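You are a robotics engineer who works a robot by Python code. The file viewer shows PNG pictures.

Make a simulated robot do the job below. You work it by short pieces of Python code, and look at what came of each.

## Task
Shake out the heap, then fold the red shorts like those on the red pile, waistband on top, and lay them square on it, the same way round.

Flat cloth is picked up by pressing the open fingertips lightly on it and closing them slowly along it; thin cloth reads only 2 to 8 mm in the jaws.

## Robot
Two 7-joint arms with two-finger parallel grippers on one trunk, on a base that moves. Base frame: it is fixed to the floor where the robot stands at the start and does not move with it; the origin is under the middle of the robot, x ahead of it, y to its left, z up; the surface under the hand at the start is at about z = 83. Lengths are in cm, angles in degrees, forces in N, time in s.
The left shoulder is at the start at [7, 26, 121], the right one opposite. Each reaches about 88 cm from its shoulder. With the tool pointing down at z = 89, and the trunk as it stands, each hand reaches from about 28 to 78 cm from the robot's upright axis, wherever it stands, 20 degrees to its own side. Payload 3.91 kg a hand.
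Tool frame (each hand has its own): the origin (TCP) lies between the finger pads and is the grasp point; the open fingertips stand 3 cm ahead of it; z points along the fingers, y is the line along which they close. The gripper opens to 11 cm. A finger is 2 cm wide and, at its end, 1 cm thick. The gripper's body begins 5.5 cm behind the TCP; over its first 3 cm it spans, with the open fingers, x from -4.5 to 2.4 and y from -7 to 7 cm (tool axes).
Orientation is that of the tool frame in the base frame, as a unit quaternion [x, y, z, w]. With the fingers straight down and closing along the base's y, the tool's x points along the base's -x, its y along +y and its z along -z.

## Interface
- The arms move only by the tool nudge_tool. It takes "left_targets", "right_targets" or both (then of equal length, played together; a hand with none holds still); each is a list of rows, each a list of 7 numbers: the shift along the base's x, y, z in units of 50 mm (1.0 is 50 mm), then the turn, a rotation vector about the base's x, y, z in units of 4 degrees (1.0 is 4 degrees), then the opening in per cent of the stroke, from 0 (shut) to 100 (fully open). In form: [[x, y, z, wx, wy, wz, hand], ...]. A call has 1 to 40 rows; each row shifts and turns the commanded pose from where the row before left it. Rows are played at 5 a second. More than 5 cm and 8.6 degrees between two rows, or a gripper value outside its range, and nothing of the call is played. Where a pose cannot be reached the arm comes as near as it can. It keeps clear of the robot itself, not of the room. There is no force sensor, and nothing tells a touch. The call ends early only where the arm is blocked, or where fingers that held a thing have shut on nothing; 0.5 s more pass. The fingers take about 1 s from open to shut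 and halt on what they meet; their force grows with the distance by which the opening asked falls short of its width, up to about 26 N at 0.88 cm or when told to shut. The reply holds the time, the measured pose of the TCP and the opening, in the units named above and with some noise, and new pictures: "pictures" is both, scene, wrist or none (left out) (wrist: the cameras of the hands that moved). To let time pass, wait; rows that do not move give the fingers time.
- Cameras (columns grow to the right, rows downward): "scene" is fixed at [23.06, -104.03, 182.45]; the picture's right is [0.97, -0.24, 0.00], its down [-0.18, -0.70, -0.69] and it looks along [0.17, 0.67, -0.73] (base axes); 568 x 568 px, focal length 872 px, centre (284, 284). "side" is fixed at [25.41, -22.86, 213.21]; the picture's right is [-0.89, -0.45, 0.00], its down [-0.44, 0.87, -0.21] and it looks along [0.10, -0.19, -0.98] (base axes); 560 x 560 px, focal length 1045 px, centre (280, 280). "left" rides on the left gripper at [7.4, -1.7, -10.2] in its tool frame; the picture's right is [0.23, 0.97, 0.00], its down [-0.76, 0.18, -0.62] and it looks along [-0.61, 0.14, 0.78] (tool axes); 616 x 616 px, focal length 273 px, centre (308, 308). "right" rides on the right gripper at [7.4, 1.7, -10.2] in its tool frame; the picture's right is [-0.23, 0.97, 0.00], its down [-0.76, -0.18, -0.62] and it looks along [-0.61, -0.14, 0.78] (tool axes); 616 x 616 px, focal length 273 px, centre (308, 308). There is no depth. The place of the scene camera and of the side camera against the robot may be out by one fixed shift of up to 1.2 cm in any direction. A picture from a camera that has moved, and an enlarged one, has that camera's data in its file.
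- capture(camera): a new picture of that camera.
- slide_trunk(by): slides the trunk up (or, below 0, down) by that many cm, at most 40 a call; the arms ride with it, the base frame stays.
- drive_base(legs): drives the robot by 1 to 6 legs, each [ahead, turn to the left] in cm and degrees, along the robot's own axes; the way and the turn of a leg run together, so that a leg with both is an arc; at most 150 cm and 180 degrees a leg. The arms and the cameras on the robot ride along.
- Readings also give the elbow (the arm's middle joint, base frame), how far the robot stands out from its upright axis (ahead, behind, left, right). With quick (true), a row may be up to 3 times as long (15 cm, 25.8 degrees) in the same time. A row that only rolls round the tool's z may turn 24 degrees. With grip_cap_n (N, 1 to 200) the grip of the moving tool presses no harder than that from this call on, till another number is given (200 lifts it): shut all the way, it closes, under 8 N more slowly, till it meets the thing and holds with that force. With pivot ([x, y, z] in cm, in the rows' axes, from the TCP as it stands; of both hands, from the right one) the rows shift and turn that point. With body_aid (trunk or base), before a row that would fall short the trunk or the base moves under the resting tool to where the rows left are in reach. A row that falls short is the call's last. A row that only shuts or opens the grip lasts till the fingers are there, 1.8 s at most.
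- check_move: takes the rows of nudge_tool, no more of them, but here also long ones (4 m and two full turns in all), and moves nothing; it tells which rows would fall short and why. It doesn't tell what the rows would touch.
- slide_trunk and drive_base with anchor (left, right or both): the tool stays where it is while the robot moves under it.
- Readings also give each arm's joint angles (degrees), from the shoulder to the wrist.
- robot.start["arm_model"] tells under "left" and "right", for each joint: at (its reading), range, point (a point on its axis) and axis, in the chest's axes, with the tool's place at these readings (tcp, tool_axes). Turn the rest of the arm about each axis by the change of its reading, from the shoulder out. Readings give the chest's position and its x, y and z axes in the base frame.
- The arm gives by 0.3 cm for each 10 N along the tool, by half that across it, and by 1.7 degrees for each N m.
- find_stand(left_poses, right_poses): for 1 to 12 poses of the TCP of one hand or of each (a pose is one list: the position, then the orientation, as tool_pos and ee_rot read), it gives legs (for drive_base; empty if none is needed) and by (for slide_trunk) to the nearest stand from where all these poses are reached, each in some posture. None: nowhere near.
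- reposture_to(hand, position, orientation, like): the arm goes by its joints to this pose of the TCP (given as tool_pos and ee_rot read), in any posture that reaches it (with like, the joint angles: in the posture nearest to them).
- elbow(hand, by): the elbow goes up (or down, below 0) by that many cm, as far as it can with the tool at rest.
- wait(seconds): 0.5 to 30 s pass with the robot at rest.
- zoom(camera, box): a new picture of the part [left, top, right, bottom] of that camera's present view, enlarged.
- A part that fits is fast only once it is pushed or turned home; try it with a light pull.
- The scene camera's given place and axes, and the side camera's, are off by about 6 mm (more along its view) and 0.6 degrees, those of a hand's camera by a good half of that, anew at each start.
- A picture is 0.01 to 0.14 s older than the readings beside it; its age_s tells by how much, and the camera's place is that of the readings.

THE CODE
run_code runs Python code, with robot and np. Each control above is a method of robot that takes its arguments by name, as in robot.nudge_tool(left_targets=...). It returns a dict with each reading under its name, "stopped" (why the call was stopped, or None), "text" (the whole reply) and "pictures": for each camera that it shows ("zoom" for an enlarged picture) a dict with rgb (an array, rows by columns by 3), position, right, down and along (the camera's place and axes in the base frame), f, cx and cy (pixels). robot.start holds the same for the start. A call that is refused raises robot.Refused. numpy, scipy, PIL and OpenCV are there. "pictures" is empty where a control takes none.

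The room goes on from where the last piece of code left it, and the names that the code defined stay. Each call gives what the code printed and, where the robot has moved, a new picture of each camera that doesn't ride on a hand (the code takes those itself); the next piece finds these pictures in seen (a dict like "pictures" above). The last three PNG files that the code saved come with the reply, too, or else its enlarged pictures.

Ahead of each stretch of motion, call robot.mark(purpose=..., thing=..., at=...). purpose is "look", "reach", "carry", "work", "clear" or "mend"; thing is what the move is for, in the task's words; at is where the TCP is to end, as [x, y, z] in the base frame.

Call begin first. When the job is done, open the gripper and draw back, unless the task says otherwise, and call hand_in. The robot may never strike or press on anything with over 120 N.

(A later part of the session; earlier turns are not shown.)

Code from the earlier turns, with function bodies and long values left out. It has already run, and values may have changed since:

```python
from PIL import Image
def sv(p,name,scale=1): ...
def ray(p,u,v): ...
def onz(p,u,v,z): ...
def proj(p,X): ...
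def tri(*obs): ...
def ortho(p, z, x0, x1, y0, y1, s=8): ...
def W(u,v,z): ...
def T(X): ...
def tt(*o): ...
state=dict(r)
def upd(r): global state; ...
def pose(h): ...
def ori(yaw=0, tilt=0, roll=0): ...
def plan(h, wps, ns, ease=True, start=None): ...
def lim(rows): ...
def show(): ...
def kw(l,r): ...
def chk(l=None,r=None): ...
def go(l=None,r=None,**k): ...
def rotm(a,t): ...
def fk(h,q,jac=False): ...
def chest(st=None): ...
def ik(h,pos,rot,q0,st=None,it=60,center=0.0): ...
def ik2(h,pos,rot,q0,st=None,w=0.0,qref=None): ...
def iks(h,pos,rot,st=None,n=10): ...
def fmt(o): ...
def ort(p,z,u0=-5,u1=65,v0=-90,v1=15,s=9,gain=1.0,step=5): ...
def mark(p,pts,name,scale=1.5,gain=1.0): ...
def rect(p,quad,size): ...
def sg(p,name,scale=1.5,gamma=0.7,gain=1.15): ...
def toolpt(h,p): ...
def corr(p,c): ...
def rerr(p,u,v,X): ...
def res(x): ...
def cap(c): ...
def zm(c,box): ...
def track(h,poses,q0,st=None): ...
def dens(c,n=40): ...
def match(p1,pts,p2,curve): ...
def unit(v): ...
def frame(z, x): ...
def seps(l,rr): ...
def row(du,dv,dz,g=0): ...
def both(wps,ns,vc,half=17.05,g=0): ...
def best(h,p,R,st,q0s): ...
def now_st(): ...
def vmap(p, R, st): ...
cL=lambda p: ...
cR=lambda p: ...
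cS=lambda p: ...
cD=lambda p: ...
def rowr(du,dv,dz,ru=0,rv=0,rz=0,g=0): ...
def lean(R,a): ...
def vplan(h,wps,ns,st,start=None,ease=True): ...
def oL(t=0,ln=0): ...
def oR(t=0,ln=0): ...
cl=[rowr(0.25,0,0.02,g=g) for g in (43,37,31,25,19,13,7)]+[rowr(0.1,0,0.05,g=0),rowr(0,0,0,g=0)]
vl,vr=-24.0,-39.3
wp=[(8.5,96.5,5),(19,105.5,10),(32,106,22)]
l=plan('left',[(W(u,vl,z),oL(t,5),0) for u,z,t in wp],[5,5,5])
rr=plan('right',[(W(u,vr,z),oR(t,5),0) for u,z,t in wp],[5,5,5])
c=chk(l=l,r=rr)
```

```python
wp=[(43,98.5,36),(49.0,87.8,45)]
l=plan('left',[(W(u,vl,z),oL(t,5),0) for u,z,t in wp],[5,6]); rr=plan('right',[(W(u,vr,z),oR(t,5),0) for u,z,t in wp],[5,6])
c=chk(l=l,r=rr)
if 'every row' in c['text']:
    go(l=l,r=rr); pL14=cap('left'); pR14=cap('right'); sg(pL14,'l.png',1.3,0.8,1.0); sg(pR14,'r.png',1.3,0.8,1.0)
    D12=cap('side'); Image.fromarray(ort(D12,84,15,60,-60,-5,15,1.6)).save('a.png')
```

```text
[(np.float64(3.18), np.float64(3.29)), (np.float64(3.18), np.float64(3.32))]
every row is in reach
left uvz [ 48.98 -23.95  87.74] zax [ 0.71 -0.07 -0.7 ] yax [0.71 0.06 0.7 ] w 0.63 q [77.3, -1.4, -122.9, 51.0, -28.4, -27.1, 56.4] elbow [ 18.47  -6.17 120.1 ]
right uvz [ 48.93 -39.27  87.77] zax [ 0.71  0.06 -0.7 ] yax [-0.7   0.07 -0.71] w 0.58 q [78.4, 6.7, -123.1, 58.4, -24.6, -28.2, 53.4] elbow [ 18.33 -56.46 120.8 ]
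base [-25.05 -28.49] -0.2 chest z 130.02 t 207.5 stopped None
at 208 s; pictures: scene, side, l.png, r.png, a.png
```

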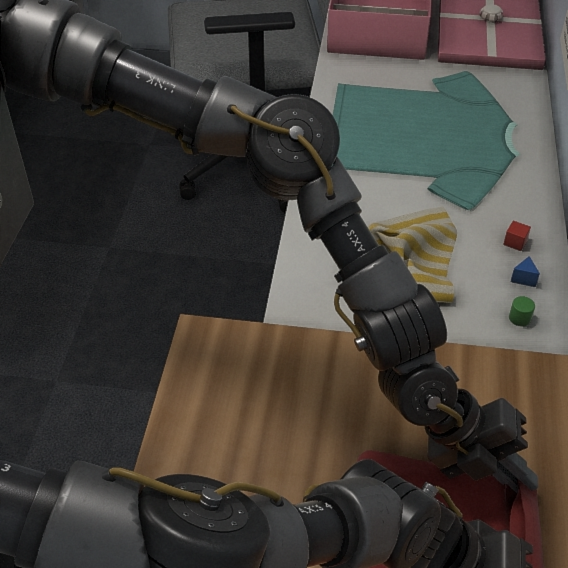

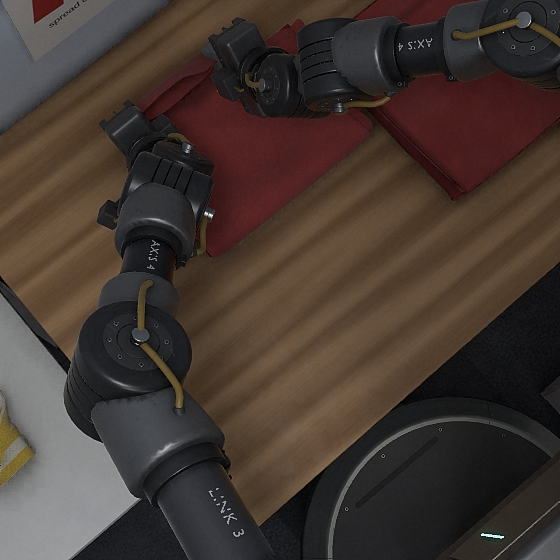

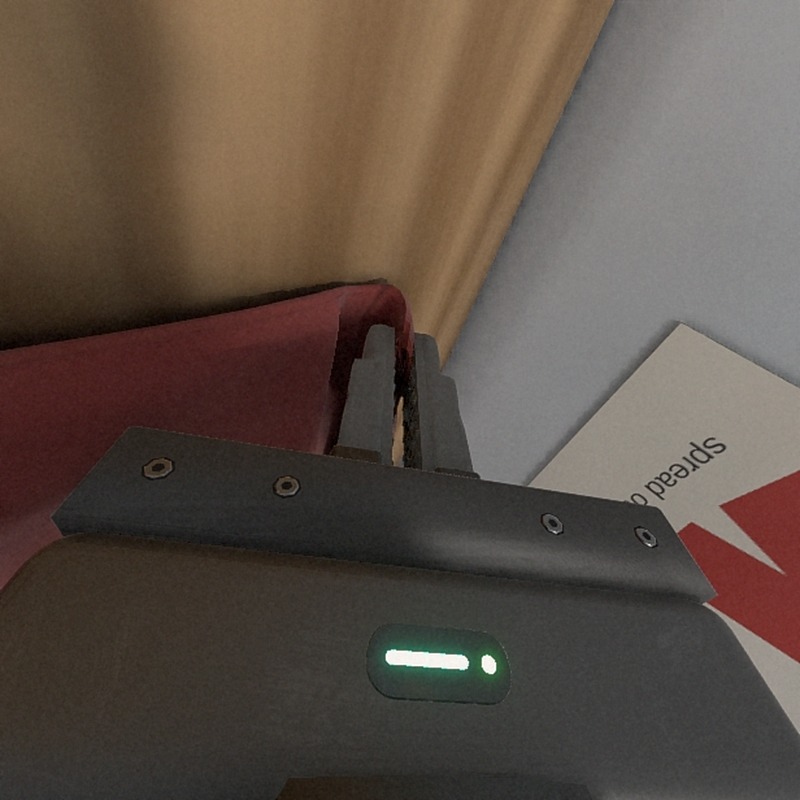

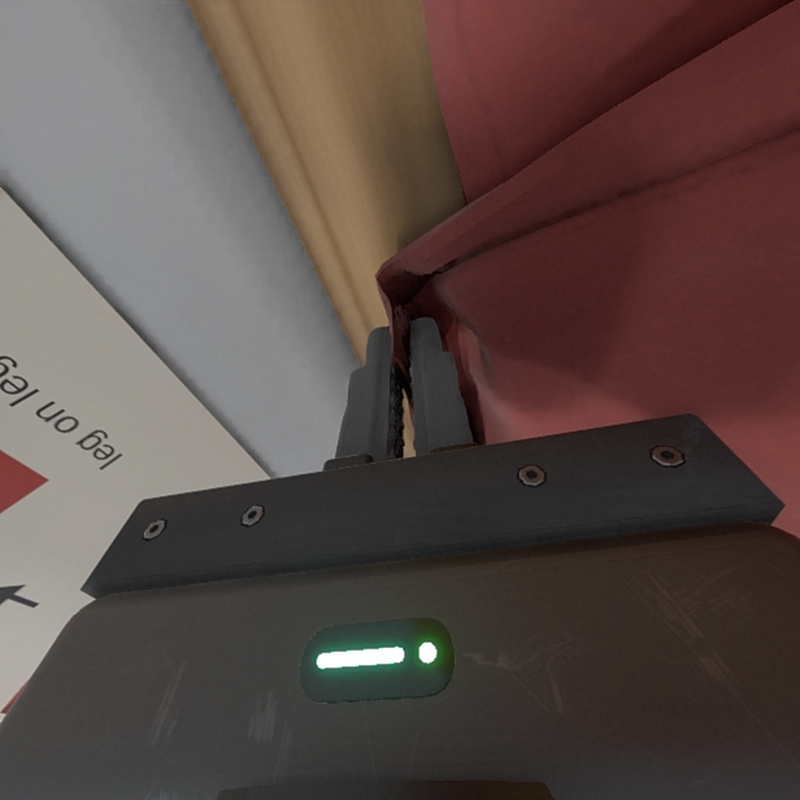

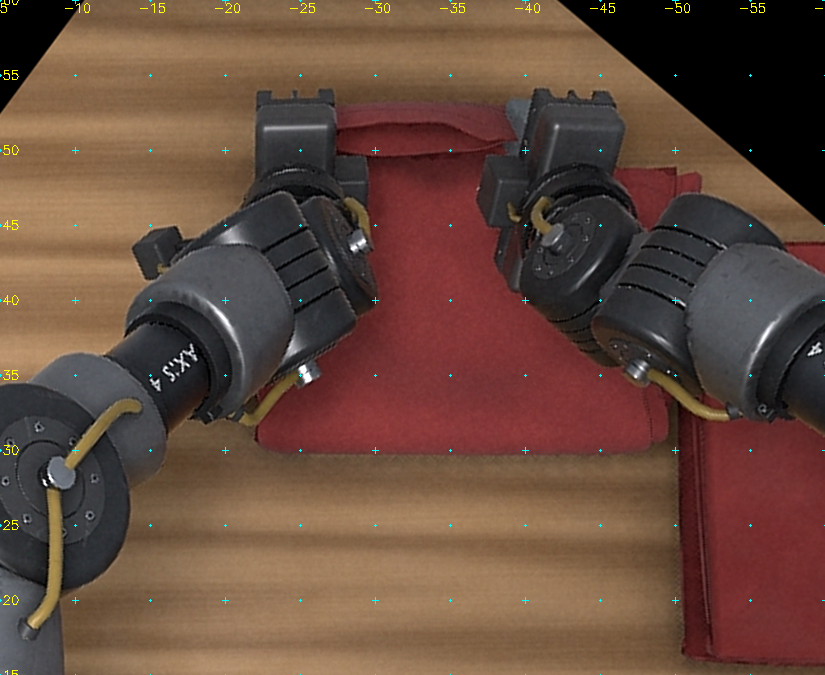

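```python
robot.mark(purpose='work',thing='the red shorts (set the fold where the pile has it)',at=[float(x) for x in W(45.3,-24,87.8)])
wp=[(43.5,98,36),(36,104,28),(40,97.5,33),(45.4,87.8,38)]
l=plan('left',[(W(u,vl,z),oL(t,5),0) for u,z,t in wp],[4,4,3,5]); rr=plan('right',[(W(u,vr,z),oR(t,5),0) for u,z,t in wp],[4,4,3,5])
c=chk(l=l,r=rr)
if 'every row' in c['text']:
    go(l=l,r=rr); pL14=cap('left'); pR14=cap('right'); sg(pL14,'l.png',1.3,0.8,1.0); sg(pR14,'r.png',1.3,0.8,1.0)
    D12=cap('side'); Image.fromarray(ort(D12,84,15,60,-60,-5,15,1.6)).save('a.png')
```

```text
[(np.float64(3.56), np.float64(2.47)), (np.float64(3.56), np.float64(2.54))]
every row is in reach
left uvz [ 45.38 -24.1   87.85] zax [ 0.62 -0.07 -0.78] yax [0.79 0.06 0.61] w 0.63 q [78.8, 1.4, -118.1, 59.0, -36.9, -26.9, 59.5] elbow [ 18.92  -4.45 121.2 ]
right uvz [ 45.4  -39.31  87.85] zax [ 0.62  0.06 -0.78] yax [-0.78  0.06 -0.62] w 0.56 q [80.3, 9.2, -120.0, 66.0, -32.9, -27.3, 56.5] elbow [ 18.6  -58.09 122.1 ]
base [-25.05 -28.49] -0.2 chest z 130.01 t 211.4 stopped None
at 211 s; pictures: scene, side, l.png, r.png, a.png
```

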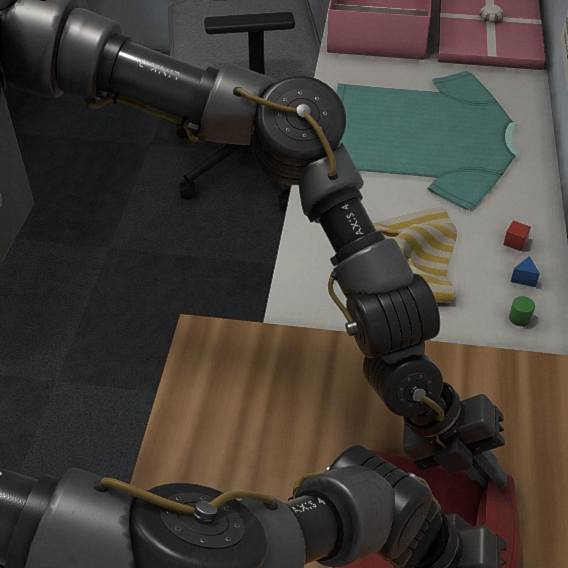

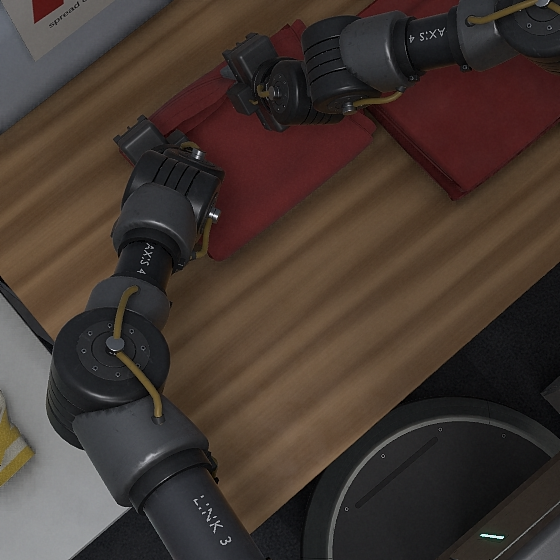

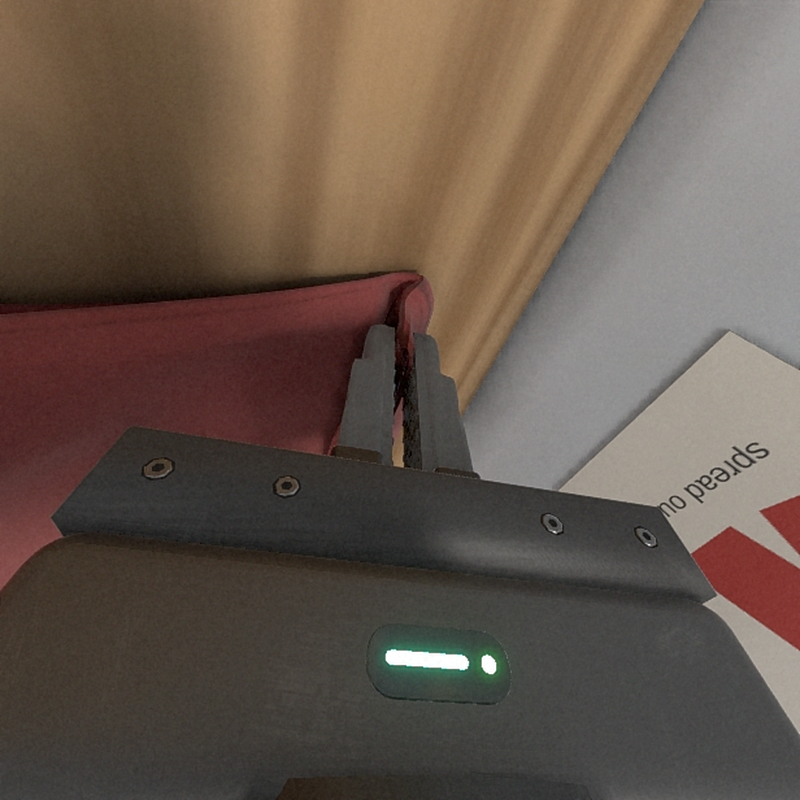

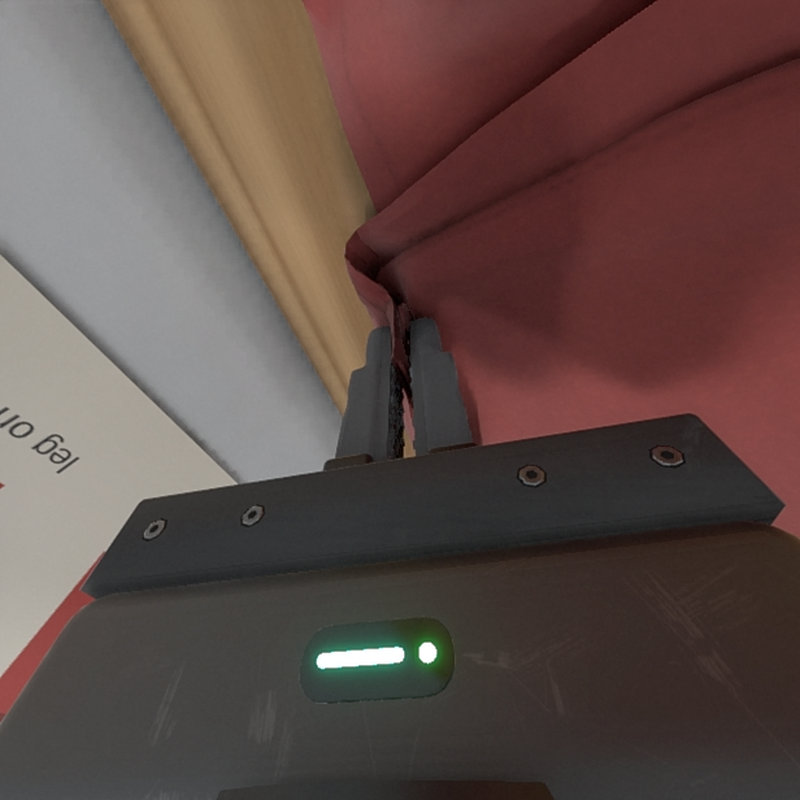

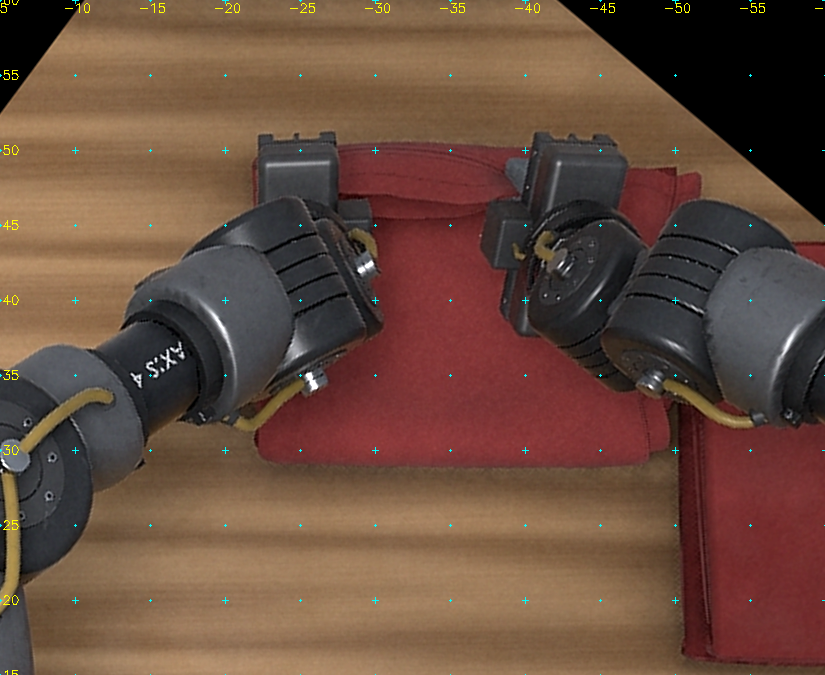

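```python
show()
ps=cap('side'); pc=cap('scene')
Image.fromarray(ps['rgb']).resize((1120,1120),Image.LANCZOS).save('a.png')
Image.fromarray(pc['rgb']).resize((1136,1136),Image.LANCZOS).save('b.png')
```

```text
left uvz [ 45.38 -24.1   87.85] zax [ 0.62 -0.07 -0.78] yax [0.79 0.06 0.61] w 0.63 q [78.8, 1.4, -118.1, 59.0, -36.9, -26.9, 59.5] elbow [ 18.92  -4.45 121.2 ]
right uvz [ 45.4  -39.31  87.85] zax [ 0.62  0.06 -0.78] yax [-0.78  0.06 -0.62] w 0.56 q [80.3, 9.2, -120.0, 66.0, -32.9, -27.3, 56.5] elbow [ 18.6  -58.09 122.1 ]
base [-25.05 -28.49] -0.2 chest z 130.01 t 211.4 stopped None
at 211 s; pictures: a.png, b.png
```

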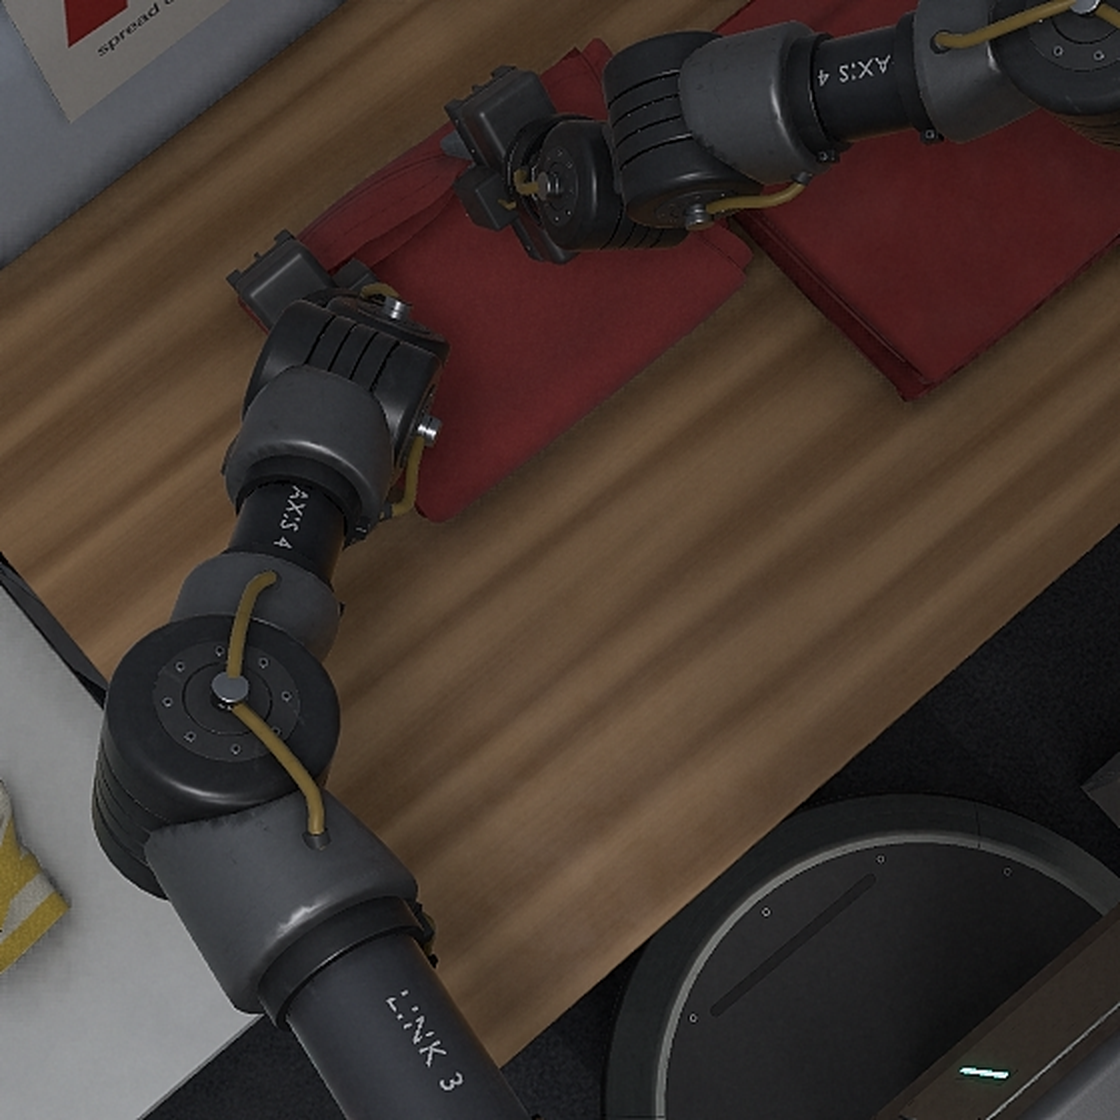

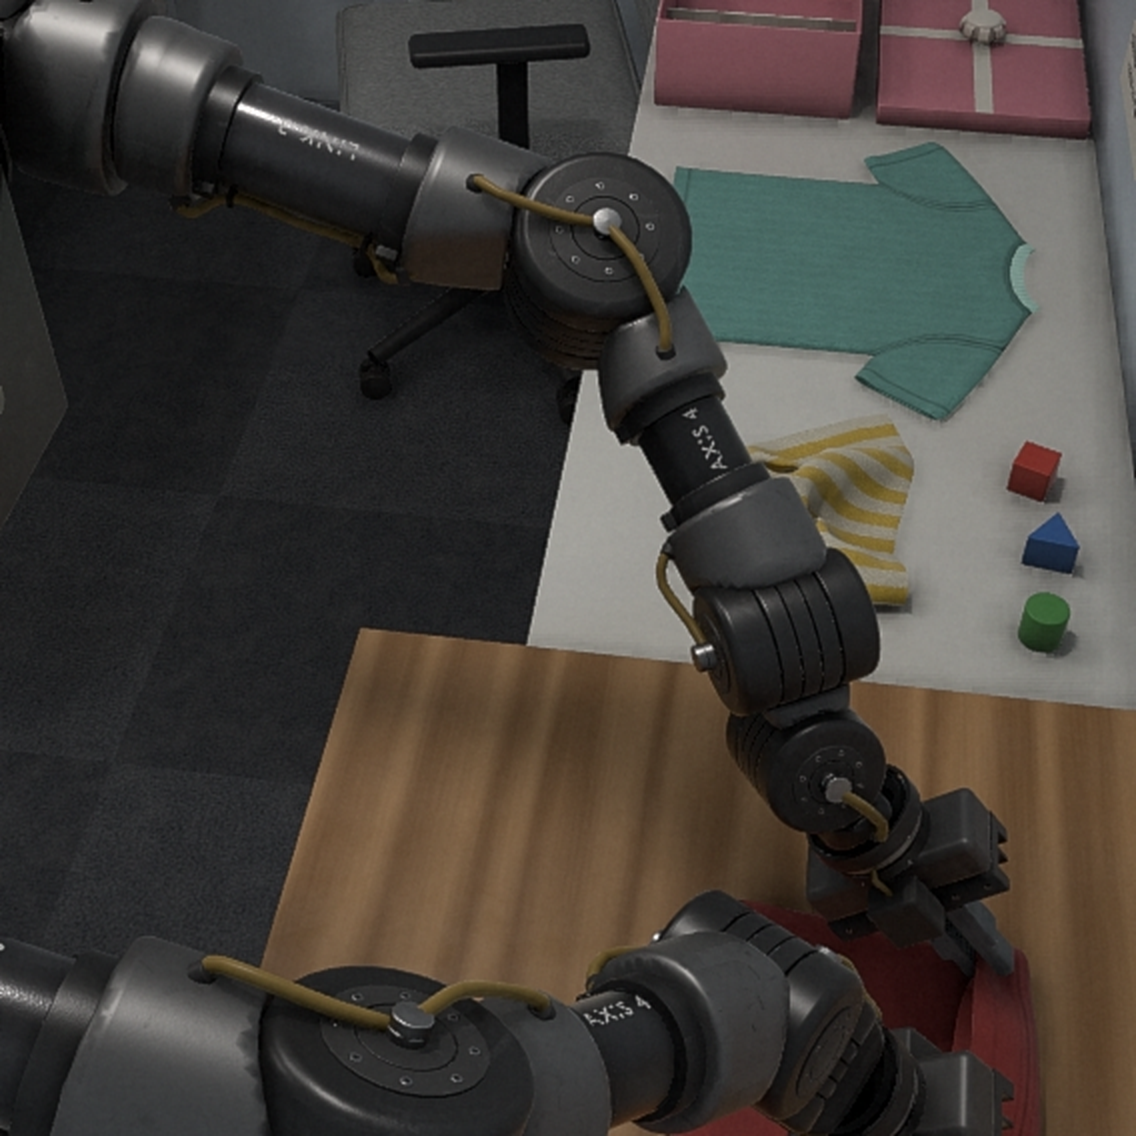

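```python
pl=cap('left'); pr=cap('right')
sg(pl,'a.png'); sg(pr,'b.png')
z=zm('scene',[400,400,568,568]); sg(z,'c.png',scale=1.5)
print(z['rgb'].shape)
```

```text
(568, 568, 3)
at 211 s; pictures: a.png, b.png, c.png
```

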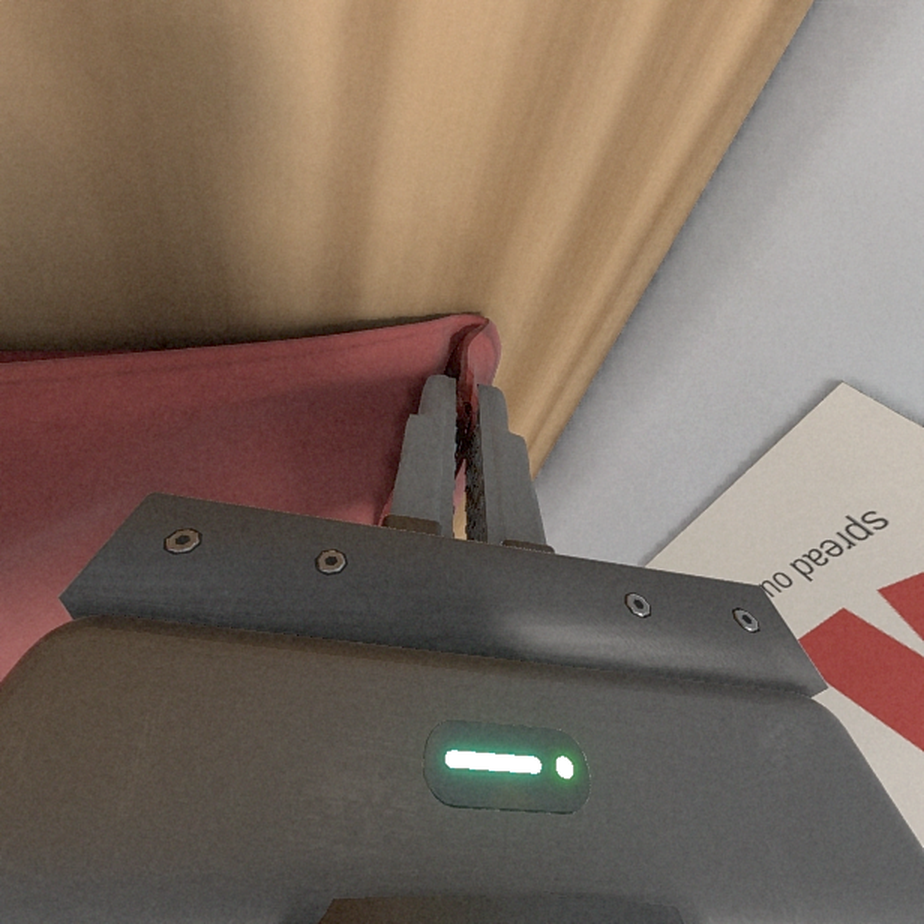

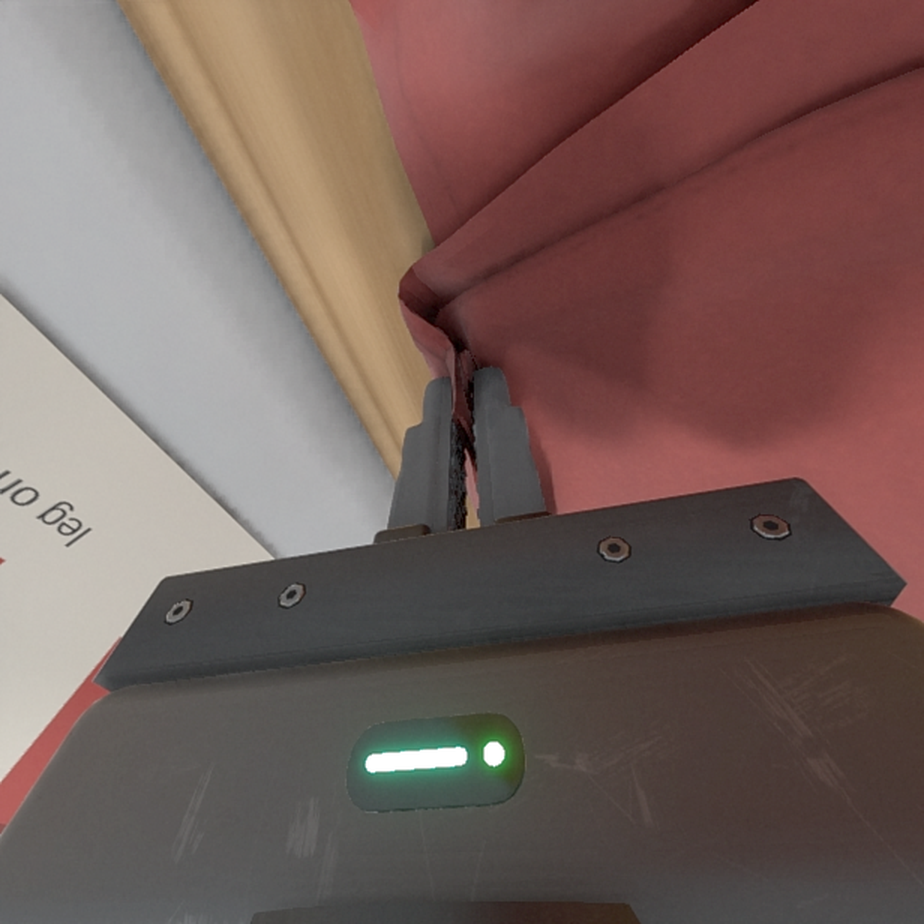

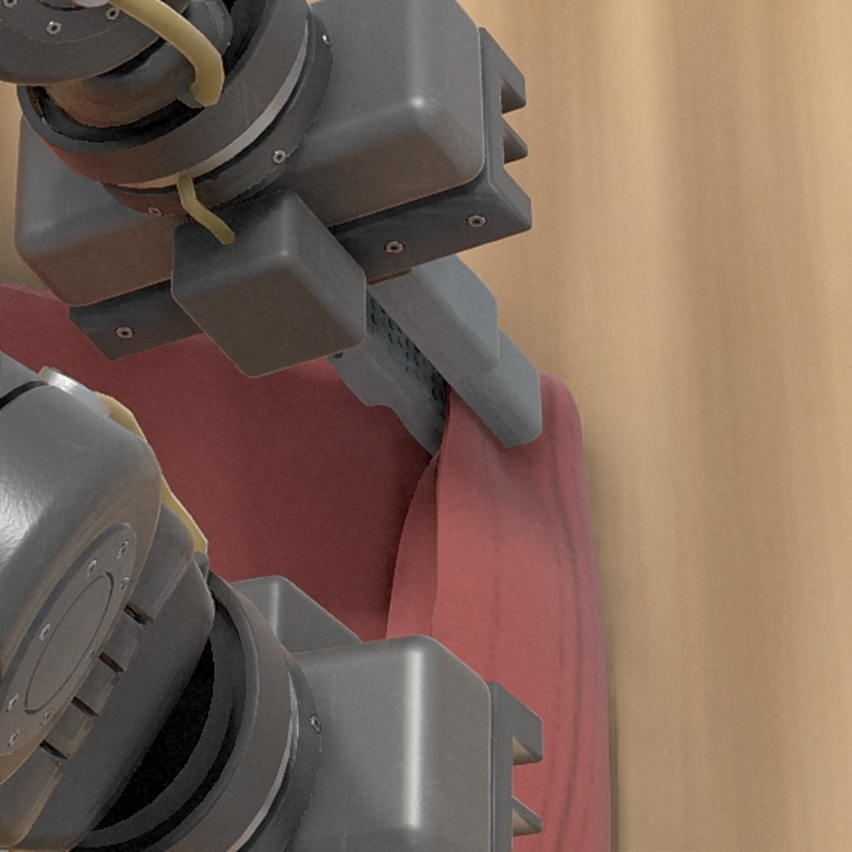

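```python
def relpath(h,v,o,vend):
    return [(W(48.6,v,88.1),o(38,5),0),(W(49.3,v,88.3),o(39,5),26),(W(54.3,v,88.3),o(44,5),26),(W(54.3,v,92.5),o(44,5),26),(W(42,(v+vend)/2,98),o(28,4),34),(W(28,vend,97),o(10,2),42)]
ns=[4,4,5,3,5,6]
l=plan('left',relpath('left',-24.1,oL,-25),ns); r=plan('right',relpath('right',-39.3,oR,-45),ns)
c=chk(l,r)
print(state.keys())
```

```text
[(np.float64(3.62), np.float64(3.39)), (np.float64(3.7), np.float64(3.39))]
every row is in reach
dict_keys(['stopped', 'text', 't', 'left_tool_pos', 'left_ee_rot', 'left_width', 'left_joint angles', 'left_elbow', 'right_tool_pos', 'right_ee_rot', 'right_width', 'right_joint angles', 'right_elbow', "left joints allow a turn about the tool's z of", "right joints allow a turn about the tool's z of", 'trunk travel left (down, up)', 'robot x, y, heading', 'stands out', 'chest position', 'chest axes', 'pictures'])
at 211 s; pictures: scene, side
```

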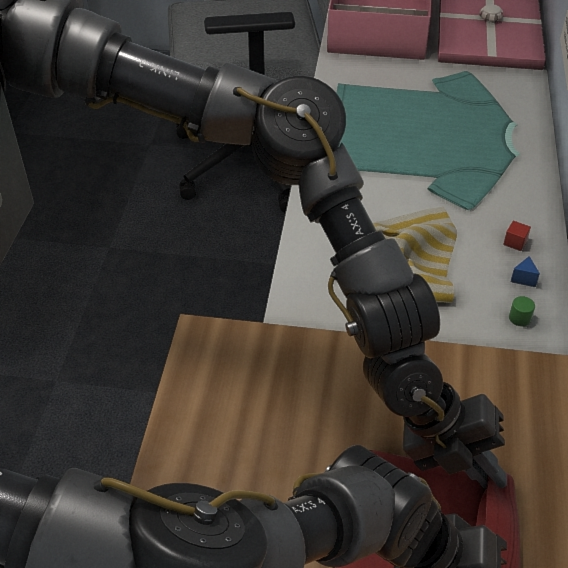

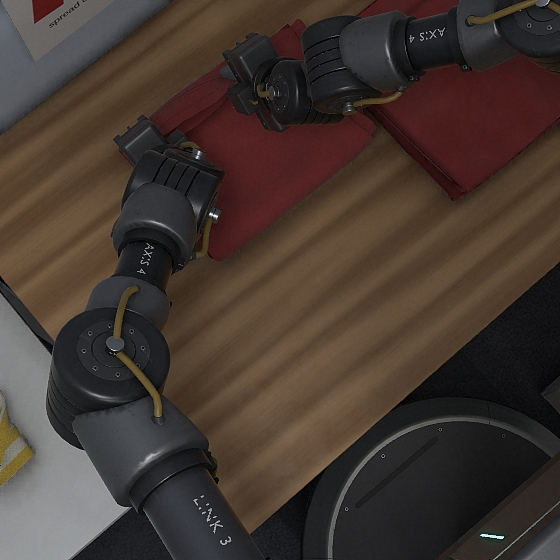

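```python
robot.mark(purpose='work',thing='red shorts: lay the waistband flat and let go',at=[float(x) for x in W(54.3,-31.7,88.6)])
def rel1(v,o): return [(W(48.6,v,88.1),o(38,5),0),(W(49.3,v,88.3),o(39,5),26),(W(54.3,v,88.4),o(44,5),26)]
ns=[4,4,6]
l=plan('left',rel1(-24.1,oL),ns); r=plan('right',rel1(-39.3,oR),ns)
c=chk(l,r)
if 'every row' in c['text']:
    go(l,r)
pl=cap('left'); pr=cap('right')
sg(pl,'a.png'); sg(pr,'b.png')
z=zm('scene',[400,400,568,568]); sg(z,'c.png',scale=1.5)
```

```text
[(np.float64(1.15), np.float64(0.93)), (np.float64(1.15), np.float64(0.93))]
every row is in reach
left uvz [ 54.28 -24.06  88.43] zax [ 0.7  -0.06 -0.72] yax [0.72 0.06 0.69] w 2.83 q [70.0, -17.0, -145.8, 9.6, -24.7, 5.3, 65.4] elbow [ 14.56 -15.27 115.4 ]
right uvz [ 54.3  -39.3   88.37] zax [ 0.69  0.06 -0.72] yax [-0.72  0.06 -0.69] w 2.86 q [74.7, -1.4, -120.6, 32.6, -25.1, -12.1, 44.8] elbow [ 17.64 -51.1  118.6 ]
base [-25.05 -28.49] -0.2 chest z 130.05 t 215.0 stopped None
at 215 s; pictures: scene, side, a.png, b.png, c.png
```

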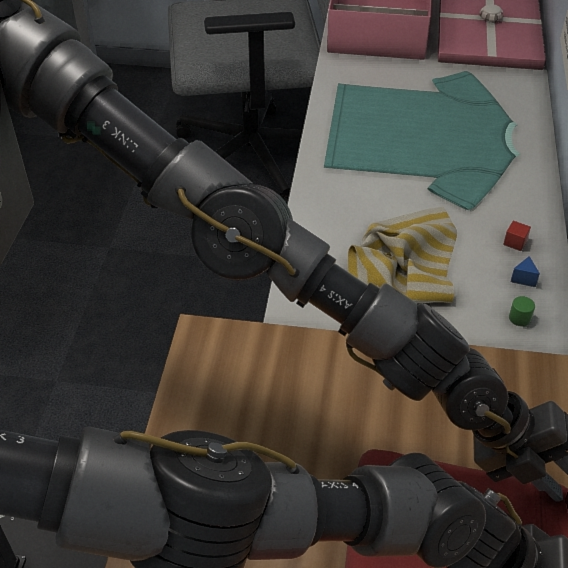

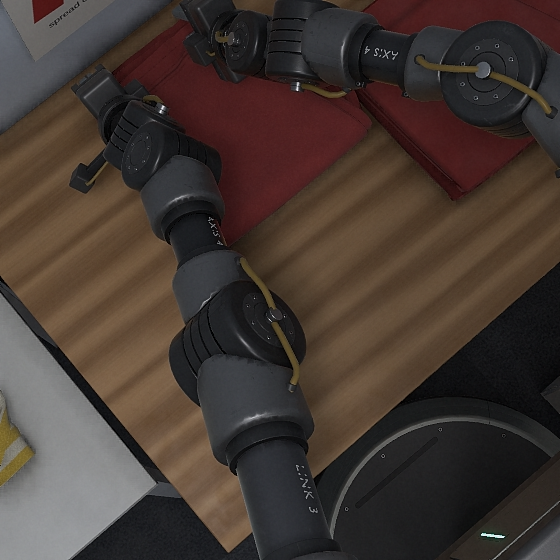

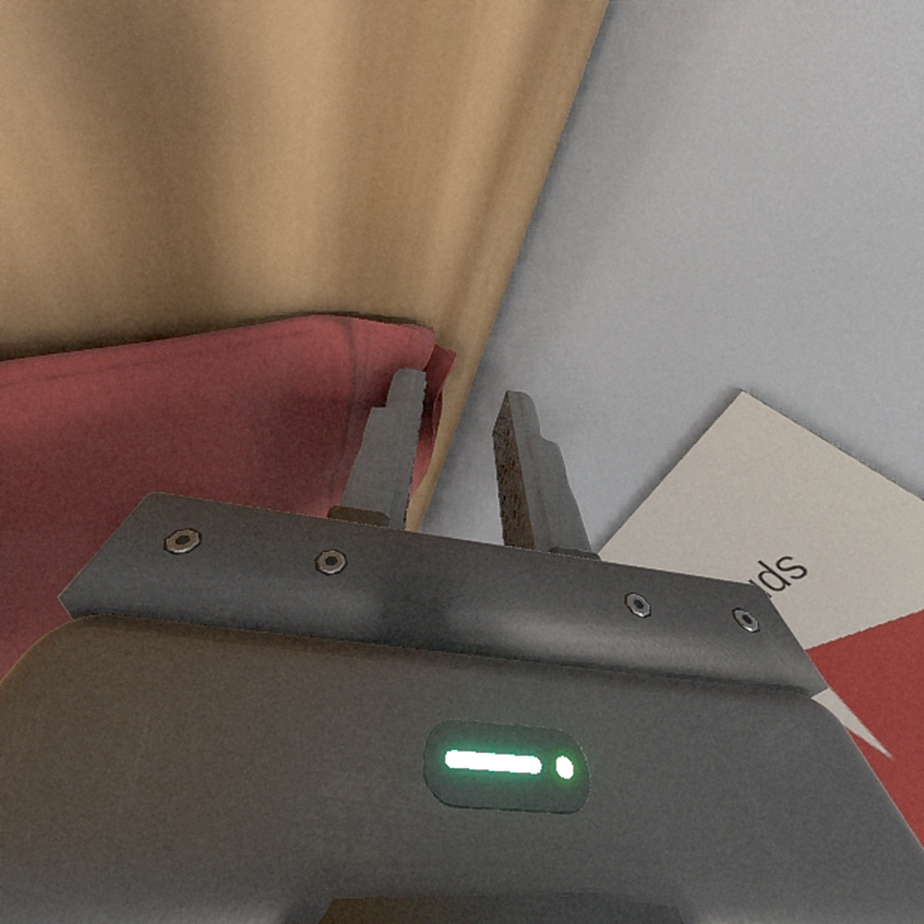

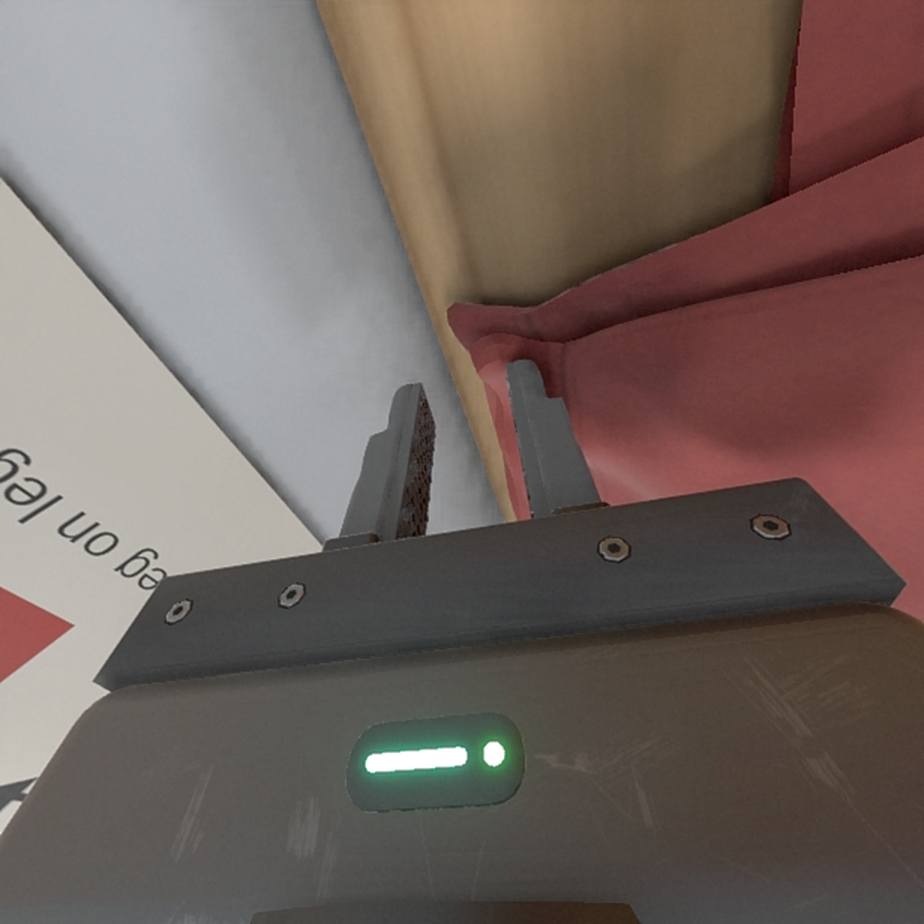

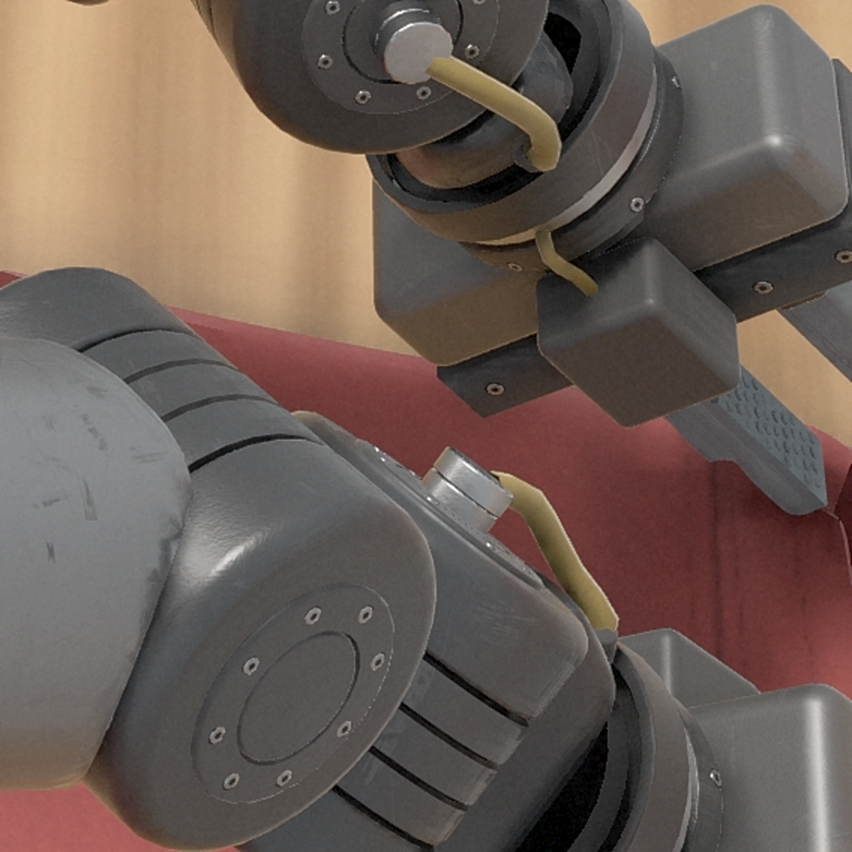

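```python
robot.mark(purpose='reach',thing='fold edge of the folded red shorts',at=[float(x) for x in W(28,-35,95)])
def p2(v,o,vend): return [(W(54.0,v,92.0),o(44,5),26),(W(42,(v+vend)/2,97.5),o(28,4),36),(W(27.5,vend,95),o(10,1),45)]
ns=[3,6,7]
l=plan('left',p2(-24.1,oL,-25),ns); r=plan('right',p2(-39.3,oR,-45),ns)
c=chk(l,r)
if 'every row' in c['text']:
    go(l,r)
pl=cap('left'); pr=cap('right')
sg(pl,'a.png'); sg(pr,'b.png')
ps=cap('side'); z=zm('side',[60,0,420,360])
Image.fromarray(ort(z,83.8,20,62,-60,-14,s=22,gain=1.7)).save('c.png')
```

```text
[(np.float64(3.01), np.float64(2.95)), (np.float64(3.08), np.float64(2.95))]
every row is in reach
left uvz [ 27.51 -24.97  94.96] zax [ 0.18 -0.02 -0.98] yax [0.98 0.   0.18] w 5.02 q [87.9, 5.0, -106.3, 90.4, -71.7, -12.3, 85.6] elbow [ 19.98  -2.36 128.1 ]
right uvz [ 27.55 -44.97  94.93] zax [ 0.17  0.02 -0.98] yax [-0.98  0.   -0.17] w 4.77 q [92.4, 22.0, -114.0, 102.2, -63.9, -12.2, 78.4] elbow [ 17.75 -66.2  130.6 ]
base [-25.05 -28.49] -0.2 chest z 130.36 t 219.1 stopped None
at 219 s; pictures: scene, side, a.png, b.png, c.png
```

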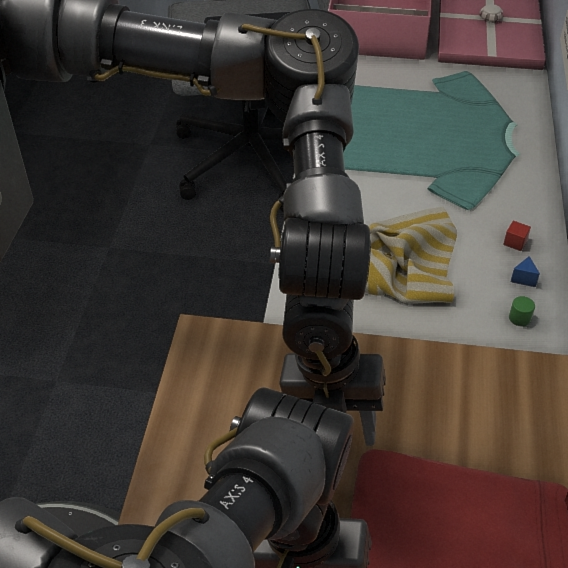

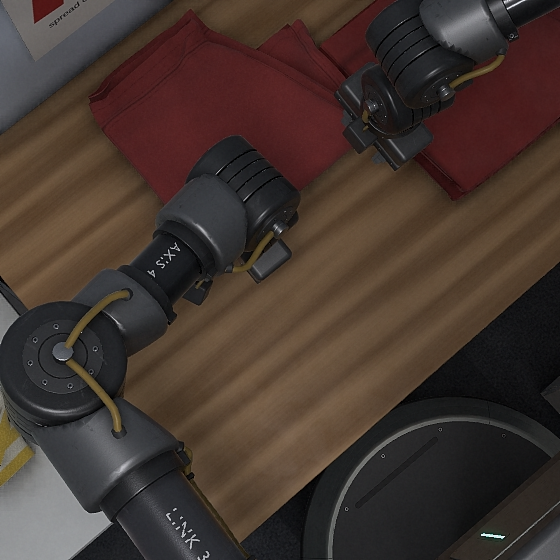

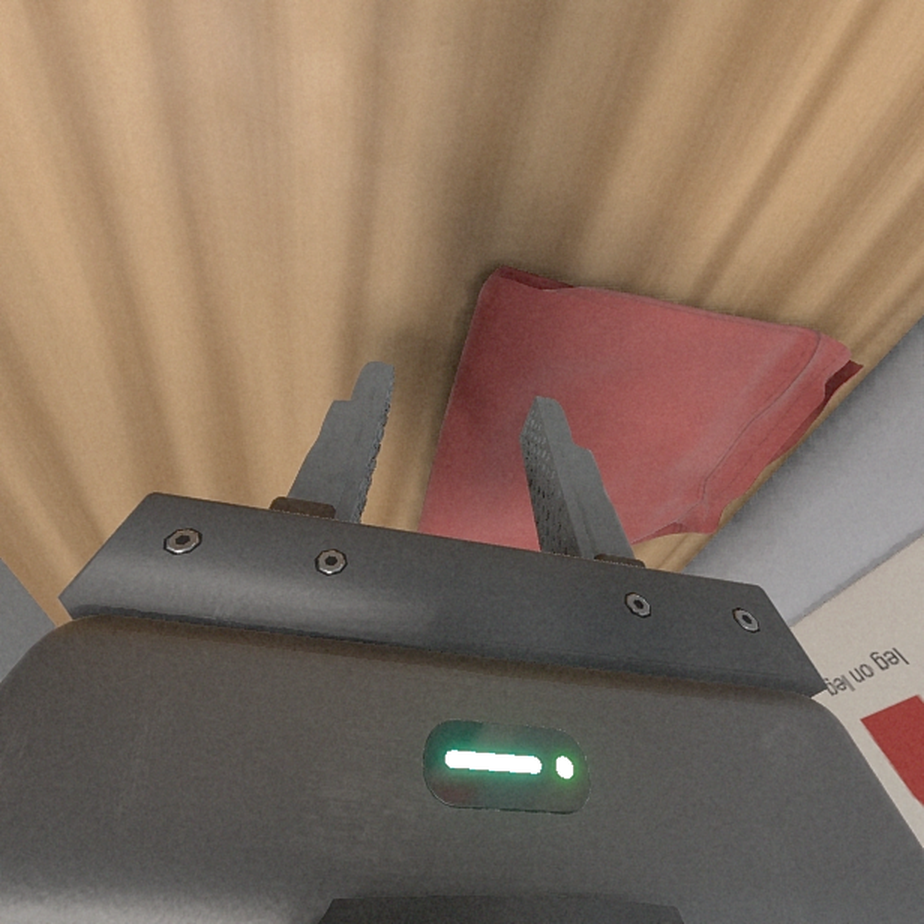

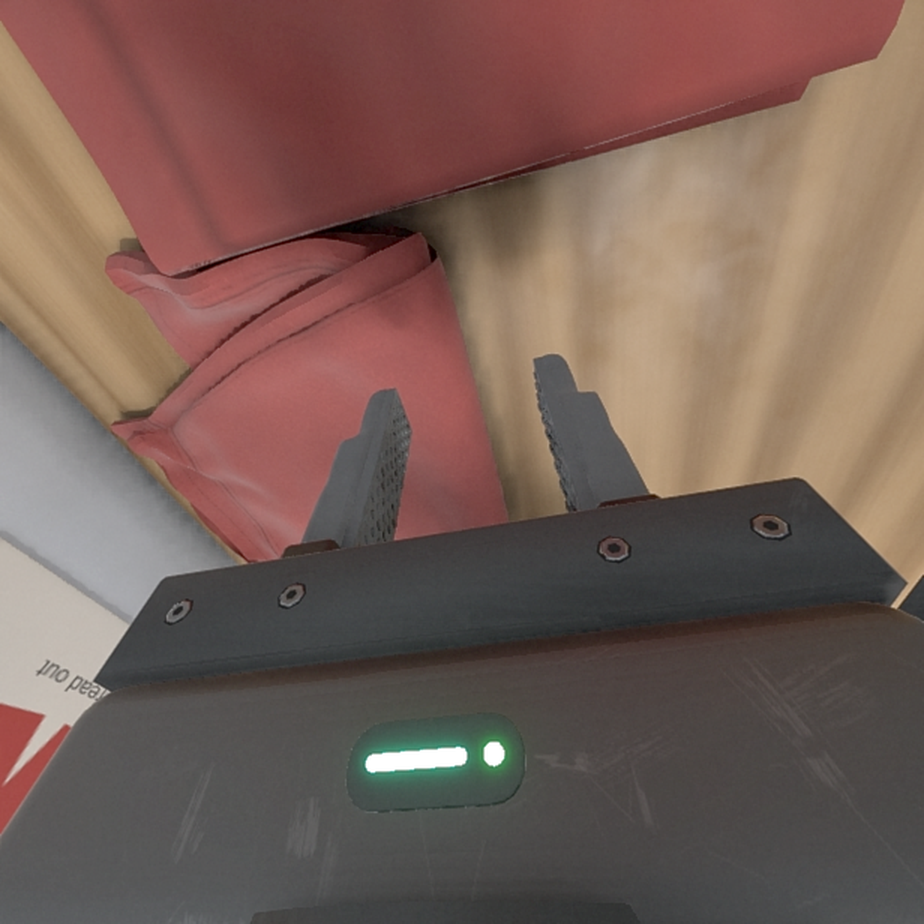

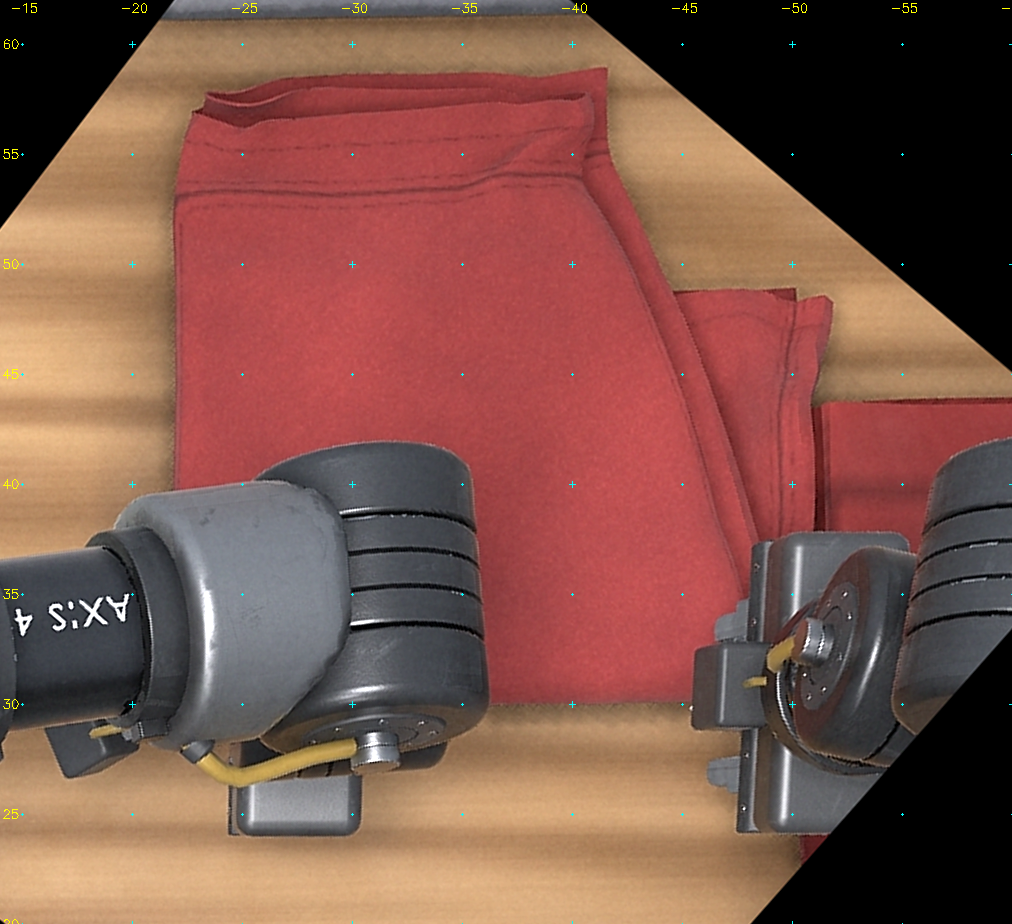

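```python
zl=zm('left',[230,140,430,340]); zr=zm('right',[190,110,390,310])
sg(zl,'a.png',scale=1.5,gamma=0.9,gain=1.1); sg(zr,'b.png',scale=1.5,gamma=0.9,gain=1.1)
A=ort(pl,83.6,22,42,-38,-16,s=24,gain=1.3,step=2); B=ort(pr,83.6,22,42,-56,-34,s=24,gain=1.3,step=2)
Image.fromarray(np.hstack([A,B])).save('c.png')
```

```text
at 219 s; pictures: a.png, b.png, c.png
```

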